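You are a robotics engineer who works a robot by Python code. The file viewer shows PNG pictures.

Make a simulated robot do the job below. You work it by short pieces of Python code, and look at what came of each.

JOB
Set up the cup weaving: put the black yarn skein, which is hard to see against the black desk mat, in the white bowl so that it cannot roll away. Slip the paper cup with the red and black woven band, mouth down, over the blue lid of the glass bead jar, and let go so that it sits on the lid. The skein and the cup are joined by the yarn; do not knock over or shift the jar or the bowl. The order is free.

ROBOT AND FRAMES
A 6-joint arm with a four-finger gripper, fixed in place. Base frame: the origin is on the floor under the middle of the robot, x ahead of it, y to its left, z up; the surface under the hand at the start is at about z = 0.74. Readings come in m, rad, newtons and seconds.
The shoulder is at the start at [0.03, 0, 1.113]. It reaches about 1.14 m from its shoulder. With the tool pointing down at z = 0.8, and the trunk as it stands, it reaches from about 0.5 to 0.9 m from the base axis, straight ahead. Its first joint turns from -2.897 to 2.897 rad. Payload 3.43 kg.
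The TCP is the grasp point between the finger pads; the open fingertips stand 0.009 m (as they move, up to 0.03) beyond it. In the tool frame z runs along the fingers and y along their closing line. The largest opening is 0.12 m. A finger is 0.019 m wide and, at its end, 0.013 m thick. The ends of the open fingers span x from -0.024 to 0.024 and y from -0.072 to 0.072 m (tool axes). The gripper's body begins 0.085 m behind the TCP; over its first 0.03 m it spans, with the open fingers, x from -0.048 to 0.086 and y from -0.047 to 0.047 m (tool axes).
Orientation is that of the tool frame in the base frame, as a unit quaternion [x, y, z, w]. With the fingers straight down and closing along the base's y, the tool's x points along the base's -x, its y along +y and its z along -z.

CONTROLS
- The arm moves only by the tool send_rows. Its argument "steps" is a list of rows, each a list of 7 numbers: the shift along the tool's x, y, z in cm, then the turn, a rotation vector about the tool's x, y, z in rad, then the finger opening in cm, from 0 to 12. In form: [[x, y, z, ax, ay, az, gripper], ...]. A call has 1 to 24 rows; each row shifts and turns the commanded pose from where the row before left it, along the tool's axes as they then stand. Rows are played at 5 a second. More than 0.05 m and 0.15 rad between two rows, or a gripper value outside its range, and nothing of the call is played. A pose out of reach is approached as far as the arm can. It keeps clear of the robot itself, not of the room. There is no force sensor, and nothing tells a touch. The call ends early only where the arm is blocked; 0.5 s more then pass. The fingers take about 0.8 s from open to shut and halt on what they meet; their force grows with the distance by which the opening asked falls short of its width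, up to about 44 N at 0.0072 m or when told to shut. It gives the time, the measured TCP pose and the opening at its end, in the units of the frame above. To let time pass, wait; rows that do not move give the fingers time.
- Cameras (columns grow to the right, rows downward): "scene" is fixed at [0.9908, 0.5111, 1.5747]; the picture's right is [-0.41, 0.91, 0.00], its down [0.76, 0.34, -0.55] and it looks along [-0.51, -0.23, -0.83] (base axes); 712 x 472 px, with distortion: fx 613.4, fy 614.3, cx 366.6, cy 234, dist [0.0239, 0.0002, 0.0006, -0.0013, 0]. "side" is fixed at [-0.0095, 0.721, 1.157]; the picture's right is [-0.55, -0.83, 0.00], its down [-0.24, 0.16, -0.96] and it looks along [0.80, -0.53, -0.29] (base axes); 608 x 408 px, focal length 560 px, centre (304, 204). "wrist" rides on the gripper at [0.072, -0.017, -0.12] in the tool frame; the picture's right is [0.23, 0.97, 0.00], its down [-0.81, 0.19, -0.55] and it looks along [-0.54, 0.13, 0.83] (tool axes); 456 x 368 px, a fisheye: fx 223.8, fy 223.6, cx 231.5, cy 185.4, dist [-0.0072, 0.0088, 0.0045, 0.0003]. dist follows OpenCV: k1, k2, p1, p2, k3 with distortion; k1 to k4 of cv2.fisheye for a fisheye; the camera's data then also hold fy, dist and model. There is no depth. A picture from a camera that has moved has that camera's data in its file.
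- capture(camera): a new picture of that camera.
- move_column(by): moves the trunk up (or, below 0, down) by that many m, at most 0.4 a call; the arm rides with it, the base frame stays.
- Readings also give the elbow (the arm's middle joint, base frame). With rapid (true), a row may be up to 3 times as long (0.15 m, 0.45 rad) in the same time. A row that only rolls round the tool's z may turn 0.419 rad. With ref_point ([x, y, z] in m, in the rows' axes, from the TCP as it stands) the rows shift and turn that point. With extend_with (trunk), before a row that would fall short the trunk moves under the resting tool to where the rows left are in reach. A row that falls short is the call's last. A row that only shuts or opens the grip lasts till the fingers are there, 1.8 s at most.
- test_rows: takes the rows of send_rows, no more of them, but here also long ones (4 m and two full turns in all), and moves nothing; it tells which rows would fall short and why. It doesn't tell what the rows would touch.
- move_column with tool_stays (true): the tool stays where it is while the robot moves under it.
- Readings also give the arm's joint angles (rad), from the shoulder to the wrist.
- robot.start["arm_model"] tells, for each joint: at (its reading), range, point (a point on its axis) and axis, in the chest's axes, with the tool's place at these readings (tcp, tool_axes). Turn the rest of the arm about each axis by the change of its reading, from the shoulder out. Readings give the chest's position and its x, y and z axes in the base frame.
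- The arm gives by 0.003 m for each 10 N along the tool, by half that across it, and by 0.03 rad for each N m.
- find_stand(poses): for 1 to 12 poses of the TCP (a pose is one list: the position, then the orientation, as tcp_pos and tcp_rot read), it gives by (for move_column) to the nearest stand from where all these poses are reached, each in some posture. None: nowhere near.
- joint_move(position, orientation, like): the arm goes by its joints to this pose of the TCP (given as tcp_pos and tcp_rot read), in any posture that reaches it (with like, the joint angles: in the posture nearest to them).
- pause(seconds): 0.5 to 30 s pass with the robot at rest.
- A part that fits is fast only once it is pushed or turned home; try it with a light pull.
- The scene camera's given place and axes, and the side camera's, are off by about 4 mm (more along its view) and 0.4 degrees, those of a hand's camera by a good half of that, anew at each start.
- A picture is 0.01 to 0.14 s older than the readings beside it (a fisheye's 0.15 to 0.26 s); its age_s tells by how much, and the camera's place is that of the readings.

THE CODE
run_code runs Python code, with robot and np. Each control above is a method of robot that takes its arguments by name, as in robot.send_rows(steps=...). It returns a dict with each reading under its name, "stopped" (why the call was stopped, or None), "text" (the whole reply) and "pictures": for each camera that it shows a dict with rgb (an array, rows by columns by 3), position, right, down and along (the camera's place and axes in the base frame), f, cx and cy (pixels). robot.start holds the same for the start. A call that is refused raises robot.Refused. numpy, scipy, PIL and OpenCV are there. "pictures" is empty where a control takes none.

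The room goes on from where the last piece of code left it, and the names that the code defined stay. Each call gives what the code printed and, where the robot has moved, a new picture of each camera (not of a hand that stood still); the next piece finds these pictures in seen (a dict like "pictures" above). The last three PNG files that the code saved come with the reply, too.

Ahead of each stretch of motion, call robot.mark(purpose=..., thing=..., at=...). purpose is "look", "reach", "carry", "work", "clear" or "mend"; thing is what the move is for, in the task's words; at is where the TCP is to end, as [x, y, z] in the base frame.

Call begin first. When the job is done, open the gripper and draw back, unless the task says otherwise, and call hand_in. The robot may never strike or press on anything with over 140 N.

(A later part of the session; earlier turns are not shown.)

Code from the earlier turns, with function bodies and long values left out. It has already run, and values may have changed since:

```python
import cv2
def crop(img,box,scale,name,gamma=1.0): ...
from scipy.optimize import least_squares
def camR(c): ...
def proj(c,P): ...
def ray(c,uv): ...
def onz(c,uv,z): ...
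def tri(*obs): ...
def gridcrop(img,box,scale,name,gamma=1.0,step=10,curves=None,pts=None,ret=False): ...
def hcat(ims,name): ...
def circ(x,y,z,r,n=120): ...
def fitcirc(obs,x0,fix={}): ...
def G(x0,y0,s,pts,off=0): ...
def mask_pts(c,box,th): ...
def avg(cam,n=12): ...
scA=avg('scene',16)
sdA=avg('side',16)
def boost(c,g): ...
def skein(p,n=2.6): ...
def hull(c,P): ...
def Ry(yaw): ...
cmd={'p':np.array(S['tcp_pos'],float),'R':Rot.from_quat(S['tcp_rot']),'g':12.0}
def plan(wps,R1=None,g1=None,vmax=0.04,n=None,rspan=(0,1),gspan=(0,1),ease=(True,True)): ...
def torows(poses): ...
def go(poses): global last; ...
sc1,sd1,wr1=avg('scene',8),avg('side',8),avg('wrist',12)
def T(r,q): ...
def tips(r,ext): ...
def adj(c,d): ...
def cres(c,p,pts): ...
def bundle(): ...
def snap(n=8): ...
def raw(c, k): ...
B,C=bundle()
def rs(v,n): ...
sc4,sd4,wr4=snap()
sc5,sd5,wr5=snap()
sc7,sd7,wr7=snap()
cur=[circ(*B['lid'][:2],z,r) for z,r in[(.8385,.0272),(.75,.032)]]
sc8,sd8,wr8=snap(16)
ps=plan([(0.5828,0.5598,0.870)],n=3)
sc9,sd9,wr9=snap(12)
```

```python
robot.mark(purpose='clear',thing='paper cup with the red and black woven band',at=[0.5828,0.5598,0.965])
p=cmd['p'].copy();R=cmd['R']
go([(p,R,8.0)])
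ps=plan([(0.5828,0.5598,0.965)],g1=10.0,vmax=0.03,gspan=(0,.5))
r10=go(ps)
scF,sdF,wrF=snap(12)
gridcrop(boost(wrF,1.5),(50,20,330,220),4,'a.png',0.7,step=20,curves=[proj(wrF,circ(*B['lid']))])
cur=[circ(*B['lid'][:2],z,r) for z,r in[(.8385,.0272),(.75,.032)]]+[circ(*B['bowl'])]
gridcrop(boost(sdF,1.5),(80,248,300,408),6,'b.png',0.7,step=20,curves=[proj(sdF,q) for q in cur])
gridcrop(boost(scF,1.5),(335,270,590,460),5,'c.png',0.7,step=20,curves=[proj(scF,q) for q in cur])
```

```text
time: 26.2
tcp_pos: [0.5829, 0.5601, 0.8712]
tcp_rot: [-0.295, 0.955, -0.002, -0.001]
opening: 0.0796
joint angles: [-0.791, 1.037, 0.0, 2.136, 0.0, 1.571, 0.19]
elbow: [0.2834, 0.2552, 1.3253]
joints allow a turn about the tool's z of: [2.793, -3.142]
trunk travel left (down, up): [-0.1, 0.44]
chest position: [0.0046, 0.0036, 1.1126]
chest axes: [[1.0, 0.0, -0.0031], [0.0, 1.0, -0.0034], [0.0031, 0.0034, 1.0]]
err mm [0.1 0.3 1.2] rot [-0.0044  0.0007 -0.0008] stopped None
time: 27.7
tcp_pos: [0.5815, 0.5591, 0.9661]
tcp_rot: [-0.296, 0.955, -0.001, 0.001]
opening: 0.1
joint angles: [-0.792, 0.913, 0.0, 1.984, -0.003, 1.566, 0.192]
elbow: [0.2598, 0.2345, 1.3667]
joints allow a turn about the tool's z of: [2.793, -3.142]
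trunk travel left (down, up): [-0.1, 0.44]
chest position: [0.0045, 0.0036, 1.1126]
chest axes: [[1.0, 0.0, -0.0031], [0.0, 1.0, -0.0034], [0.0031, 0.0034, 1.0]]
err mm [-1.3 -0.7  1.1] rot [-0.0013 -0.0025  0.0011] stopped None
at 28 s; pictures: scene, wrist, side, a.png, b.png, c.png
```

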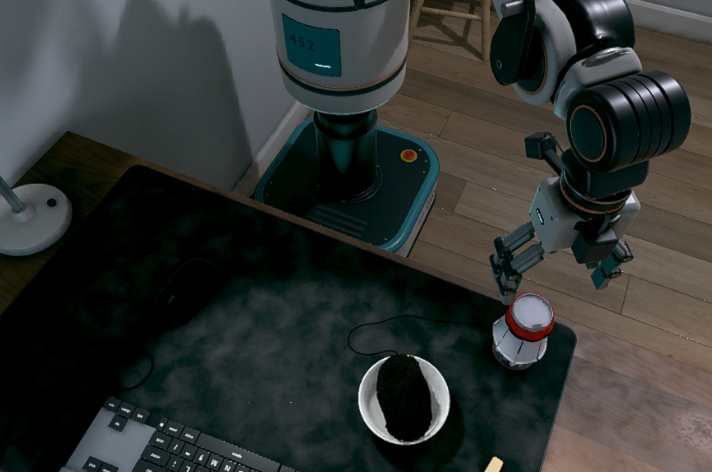

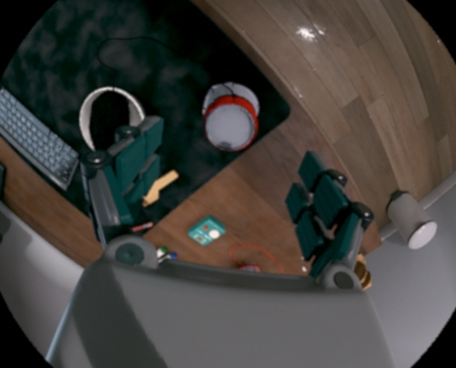

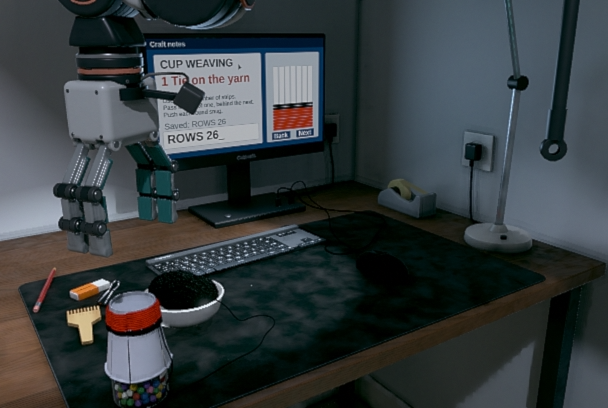

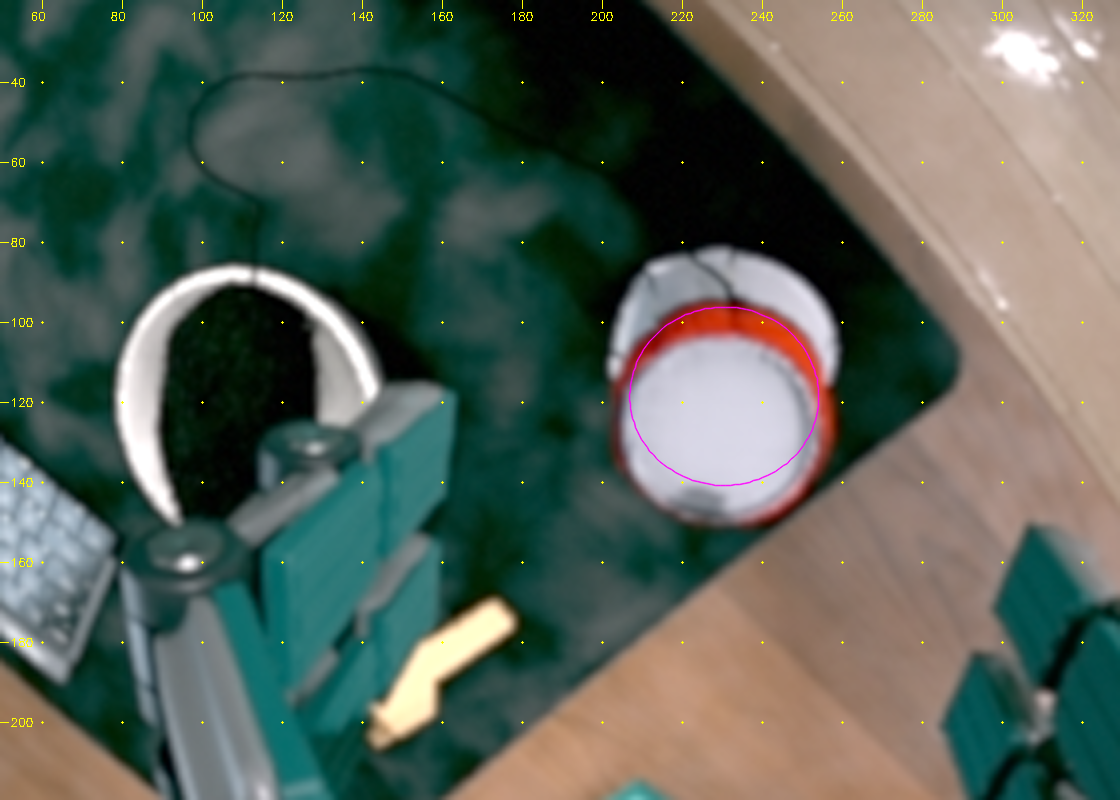

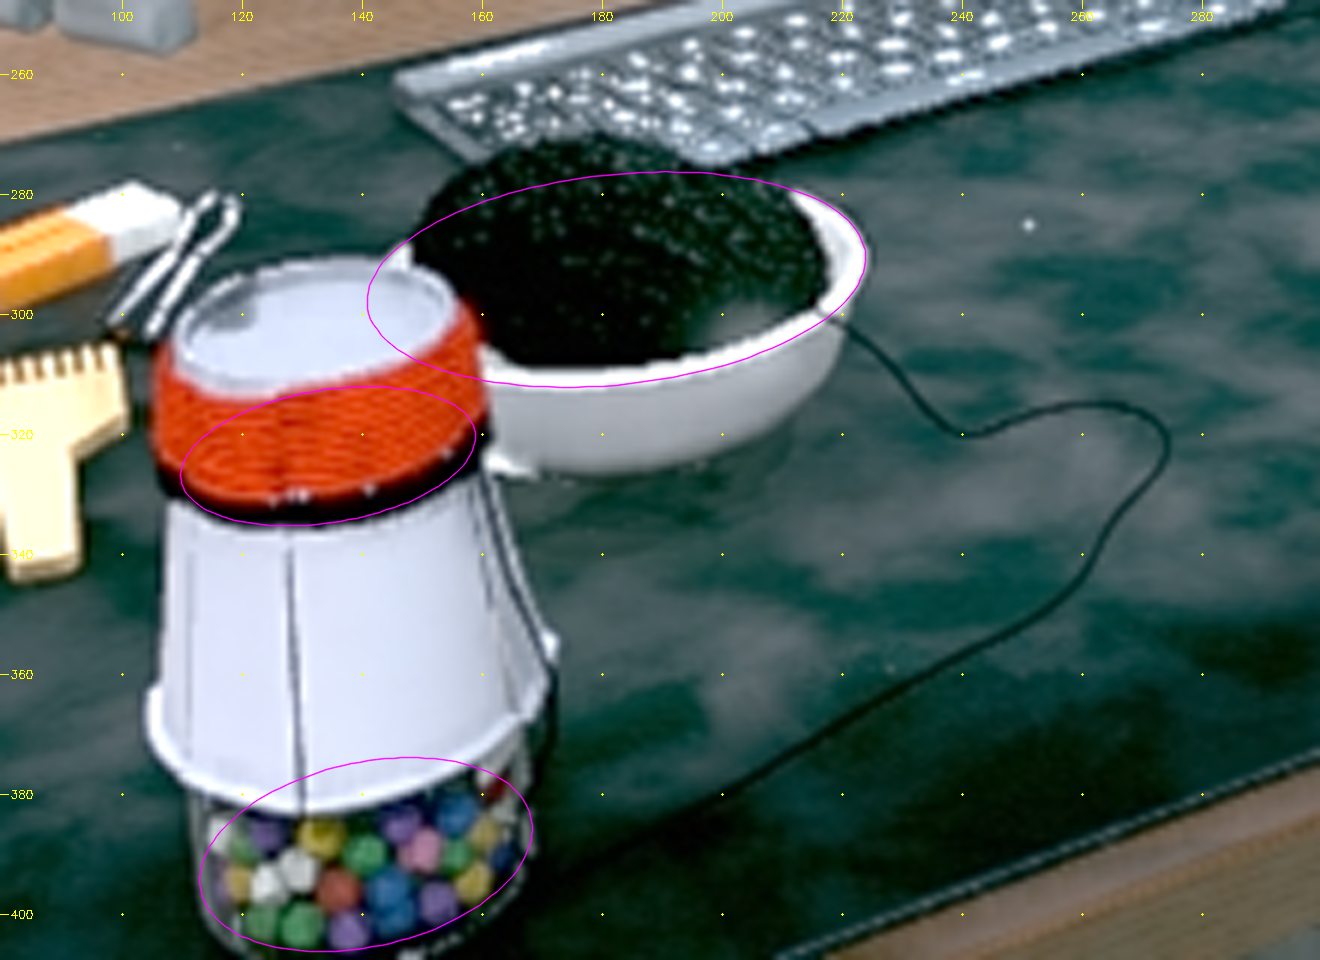

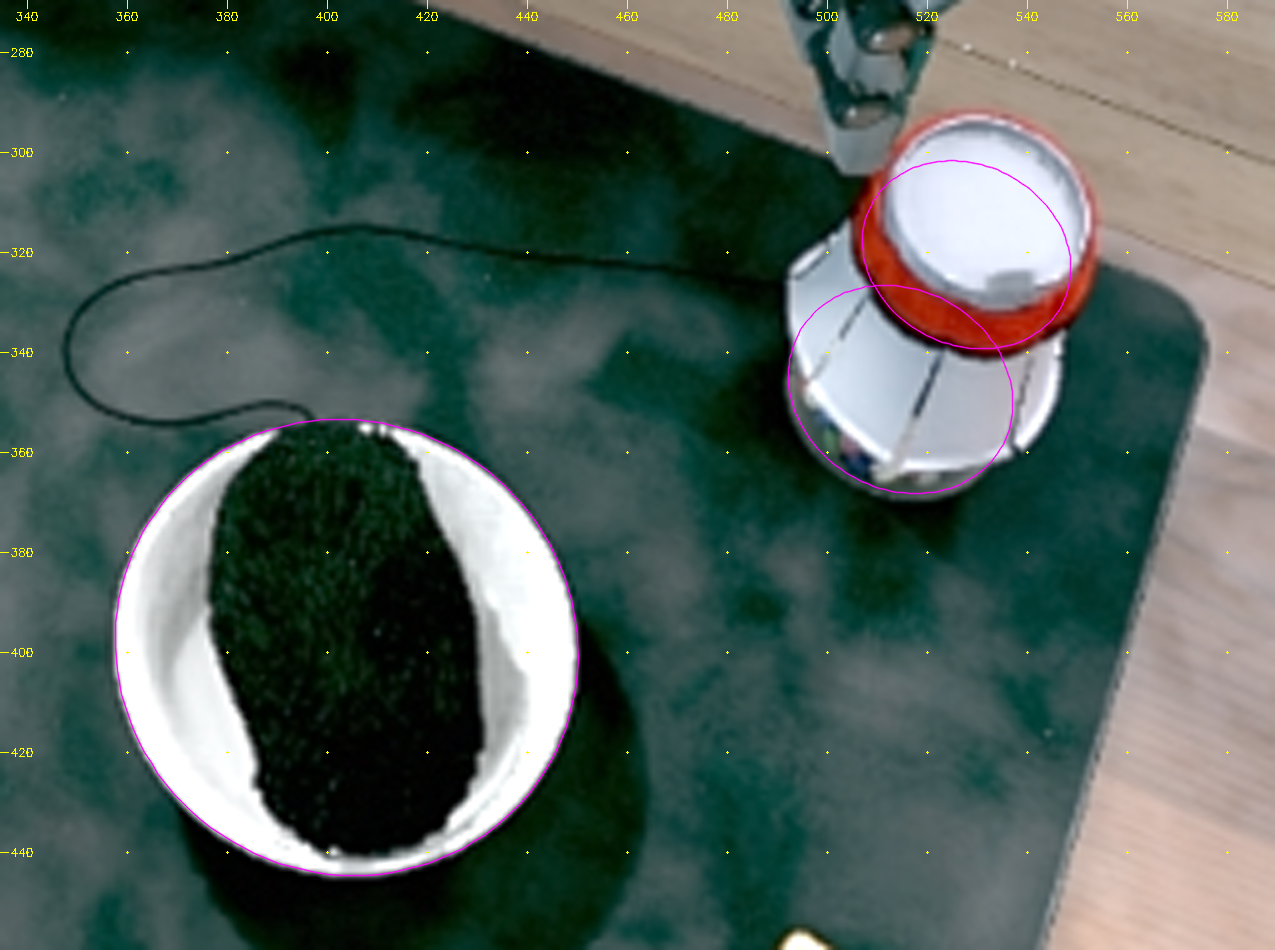

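```python
t_sc=G(335,270,5,[(975,116),(920,135),(886,190),(900,250),(950,295),(1005,304),(1060,282),(1090,225),(1075,170),(1030,128)])
t_sd=G(80,248,6,[(172,345),(195,305),(260,272),(340,257),(410,263),(452,290),(445,325),(390,362),(310,385),(230,388),(185,372)])
print('cup top',fitcirc([(C['sc'],t_sc),(C['sd'],t_sd)],[.584,.56,.866,.026]),'lid',B['lid'].round(4))
s_sc=G(335,270,5,[(280,430),(225,480),(208,600),(235,700),(260,800),(320,850),(375,856),(440,828),(483,755),(475,600),(425,480),(395,440)])
s_sd=G(80,248,6,[(415,240),(440,195),(510,152),(590,133),(670,150),(750,175),(810,220),(828,270)])
def rs(v):
    P=skein([*v[:6],.028],2.5);o=[]
    for c,pts in((C['sc'],s_sc),(C['sd'],s_sd)):
        _,h=hull(c,P);o+=list((np.array(pts)@h.equations[:,:2].T+h.equations[:,2]).max(1))
    return o
r=least_squares(rs,[.729,.446,.78,.6,.055,.033],x_scale=[.01,.01,.01,.2,.01,.01]);print('skein',r.x.round(4),'bowl',B['bowl'].round(4))
def shift(a,b,box):
    x0,y0,x1,y1=box;f=lambda c:np.ascontiguousarray(c['rgb'][y0:y1,x0:x1].mean(2),np.float32)
    m=cv2.matchTemplate(np.ascontiguousarray(b['rgb'][y0-4:y1+4,x0-4:x1+4].mean(2),np.float32),f(a),cv2.TM_CCOEFF_NORMED)
    i=np.unravel_index(m.argmax(),m.shape);return (i[1]-4,i[0]-4,round(float(m.max()),2))
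print('jar px shift',shift(sdA,sdF,(112,386,165,403)),'bowl',shift(scA,scF,(425,370,458,435)),'lamp since the brush',shift(sd1,sdF,(465,215,535,255)))
```

```text
cup top (array([0.5848, 0.5597, 0.8662, 0.0264]), 0.51) lid [0.5837 0.5597 0.8385 0.0272]
skein [0.7291 0.4447 0.7893 0.5538 0.0559 0.0343] bowl [0.7298 0.4451 0.7874 0.0607]
jar px shift (np.int64(0), np.int64(0), 0.88) bowl (np.int64(1), np.int64(1), 0.72) lamp since the brush (np.int64(0), np.int64(0), 0.73)
at 28 s; pictures: none, as the robot has not moved
```

```python
hcat([gridcrop(boost(wr9,2.0),(30,90,135,205),7,None,0.7,step=20,curves=[proj(wr9,circ(*B['bowl']))],ret=True),gridcrop(boost(wr5,2.0),(195,195,305,280),7,None,0.7,step=20,curves=[proj(wr5,circ(*B['bowl']))],ret=True)],'a.png')
pF=[.7291,.4447,.7893,.5538,.0559,.0343,.028]
hcat([gridcrop(boost(sd5,2.5),(135,258,232,335),8,None,0.6,curves=[hull(sd5,skein(pF,2.5))[0]],ret=True),gridcrop(boost(sd4,2.5),(135,258,232,335),8,None,0.6,curves=[hull(sd5,skein(pF,2.5))[0]],ret=True)],'b.png')
gridcrop(boost(scF,1.3),(350,345,460,452),9,'c.png',0.7,curves=[hull(scF,skein(pF,2.5))[0]])
```

```text
at 28 s; pictures: a.png, b.png, c.png
```

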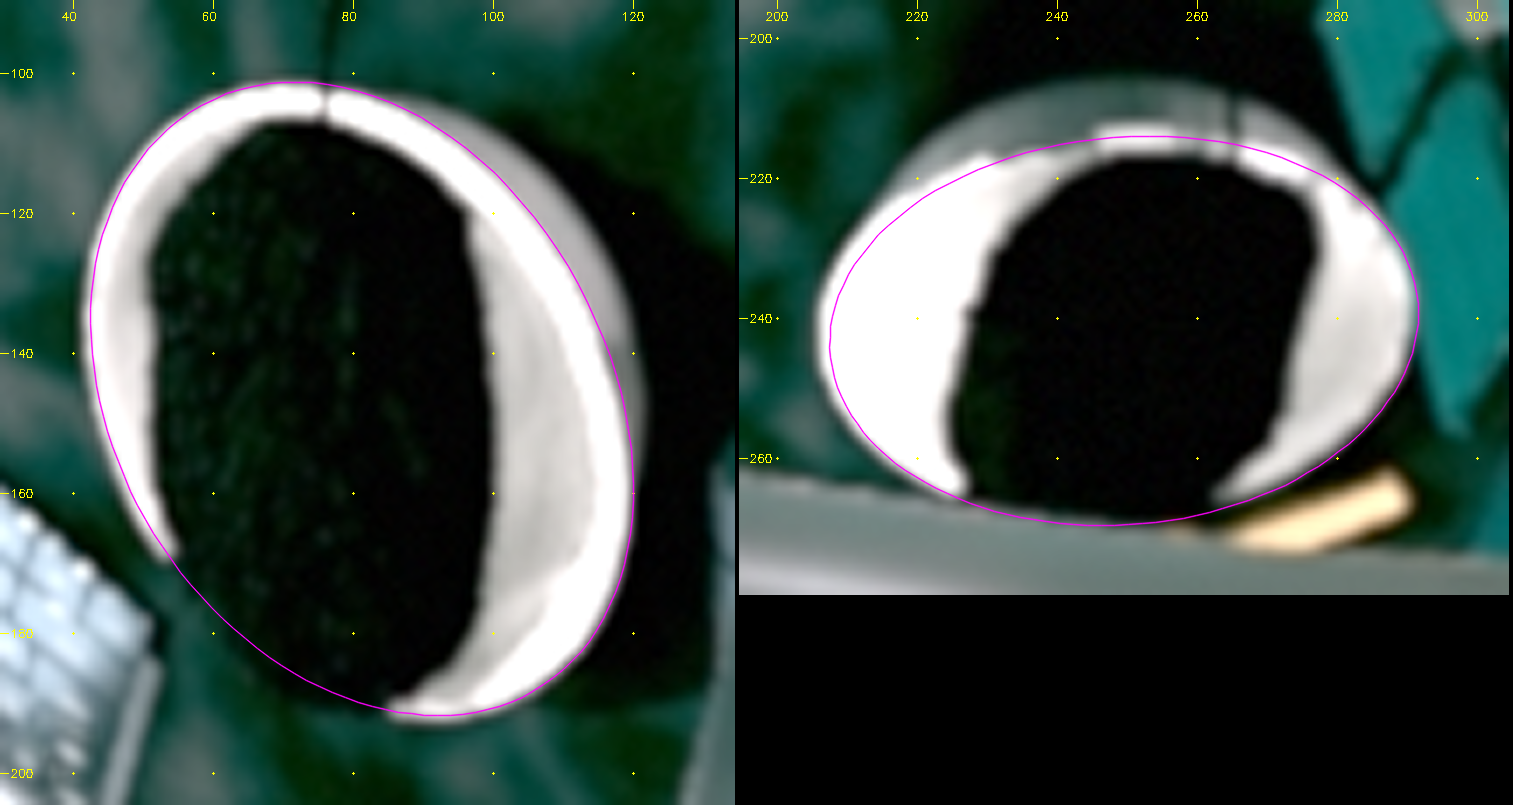

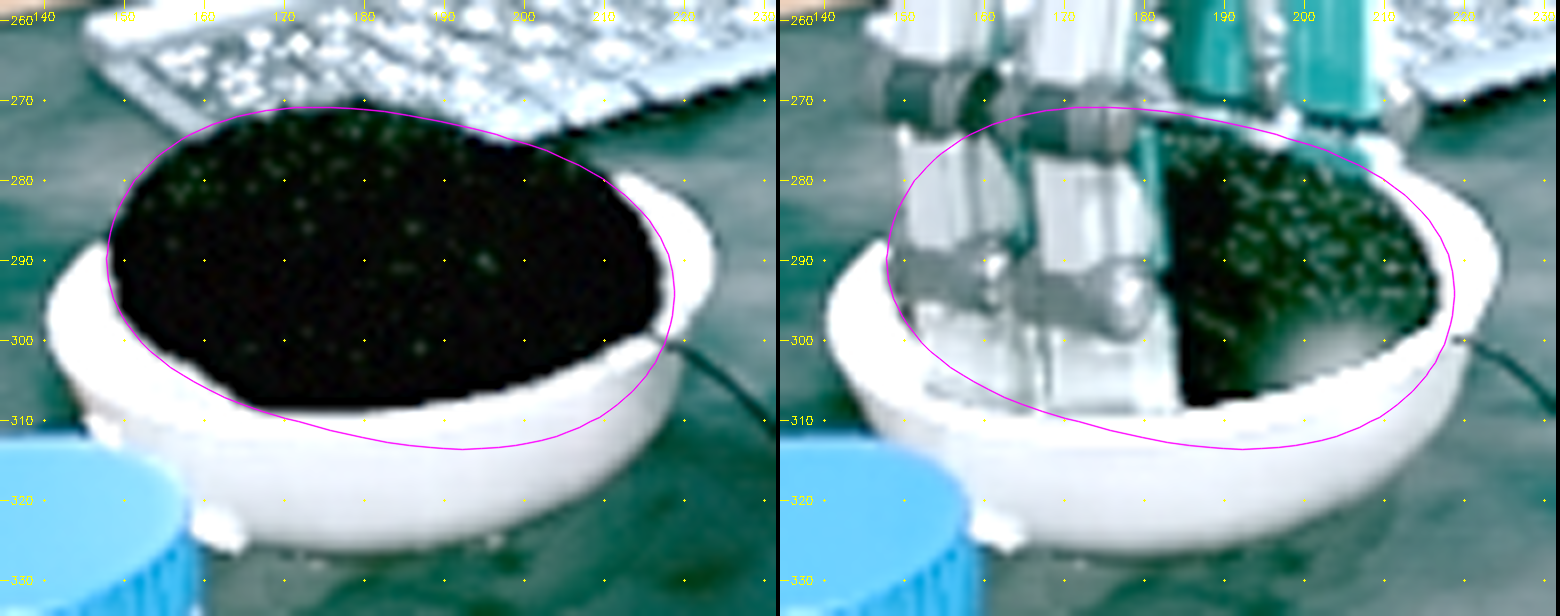

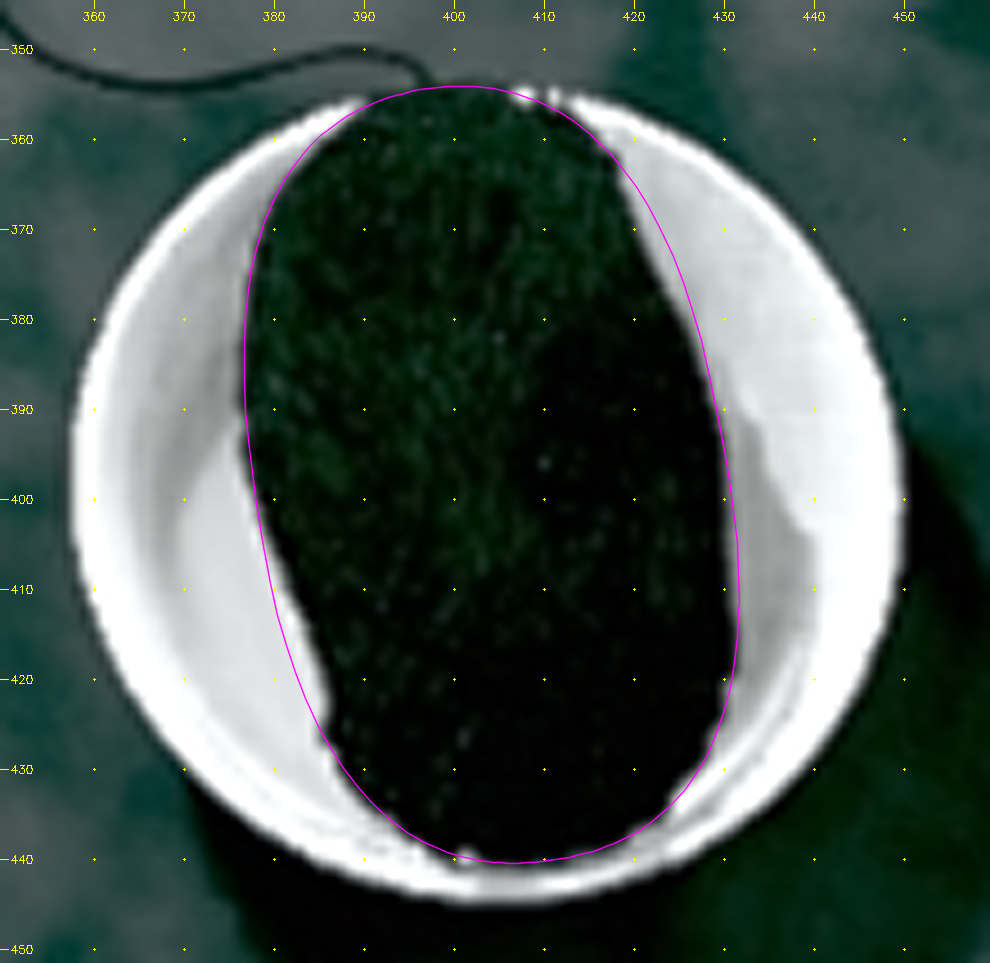

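Request:
hand_in()

```text
Handed in.
```

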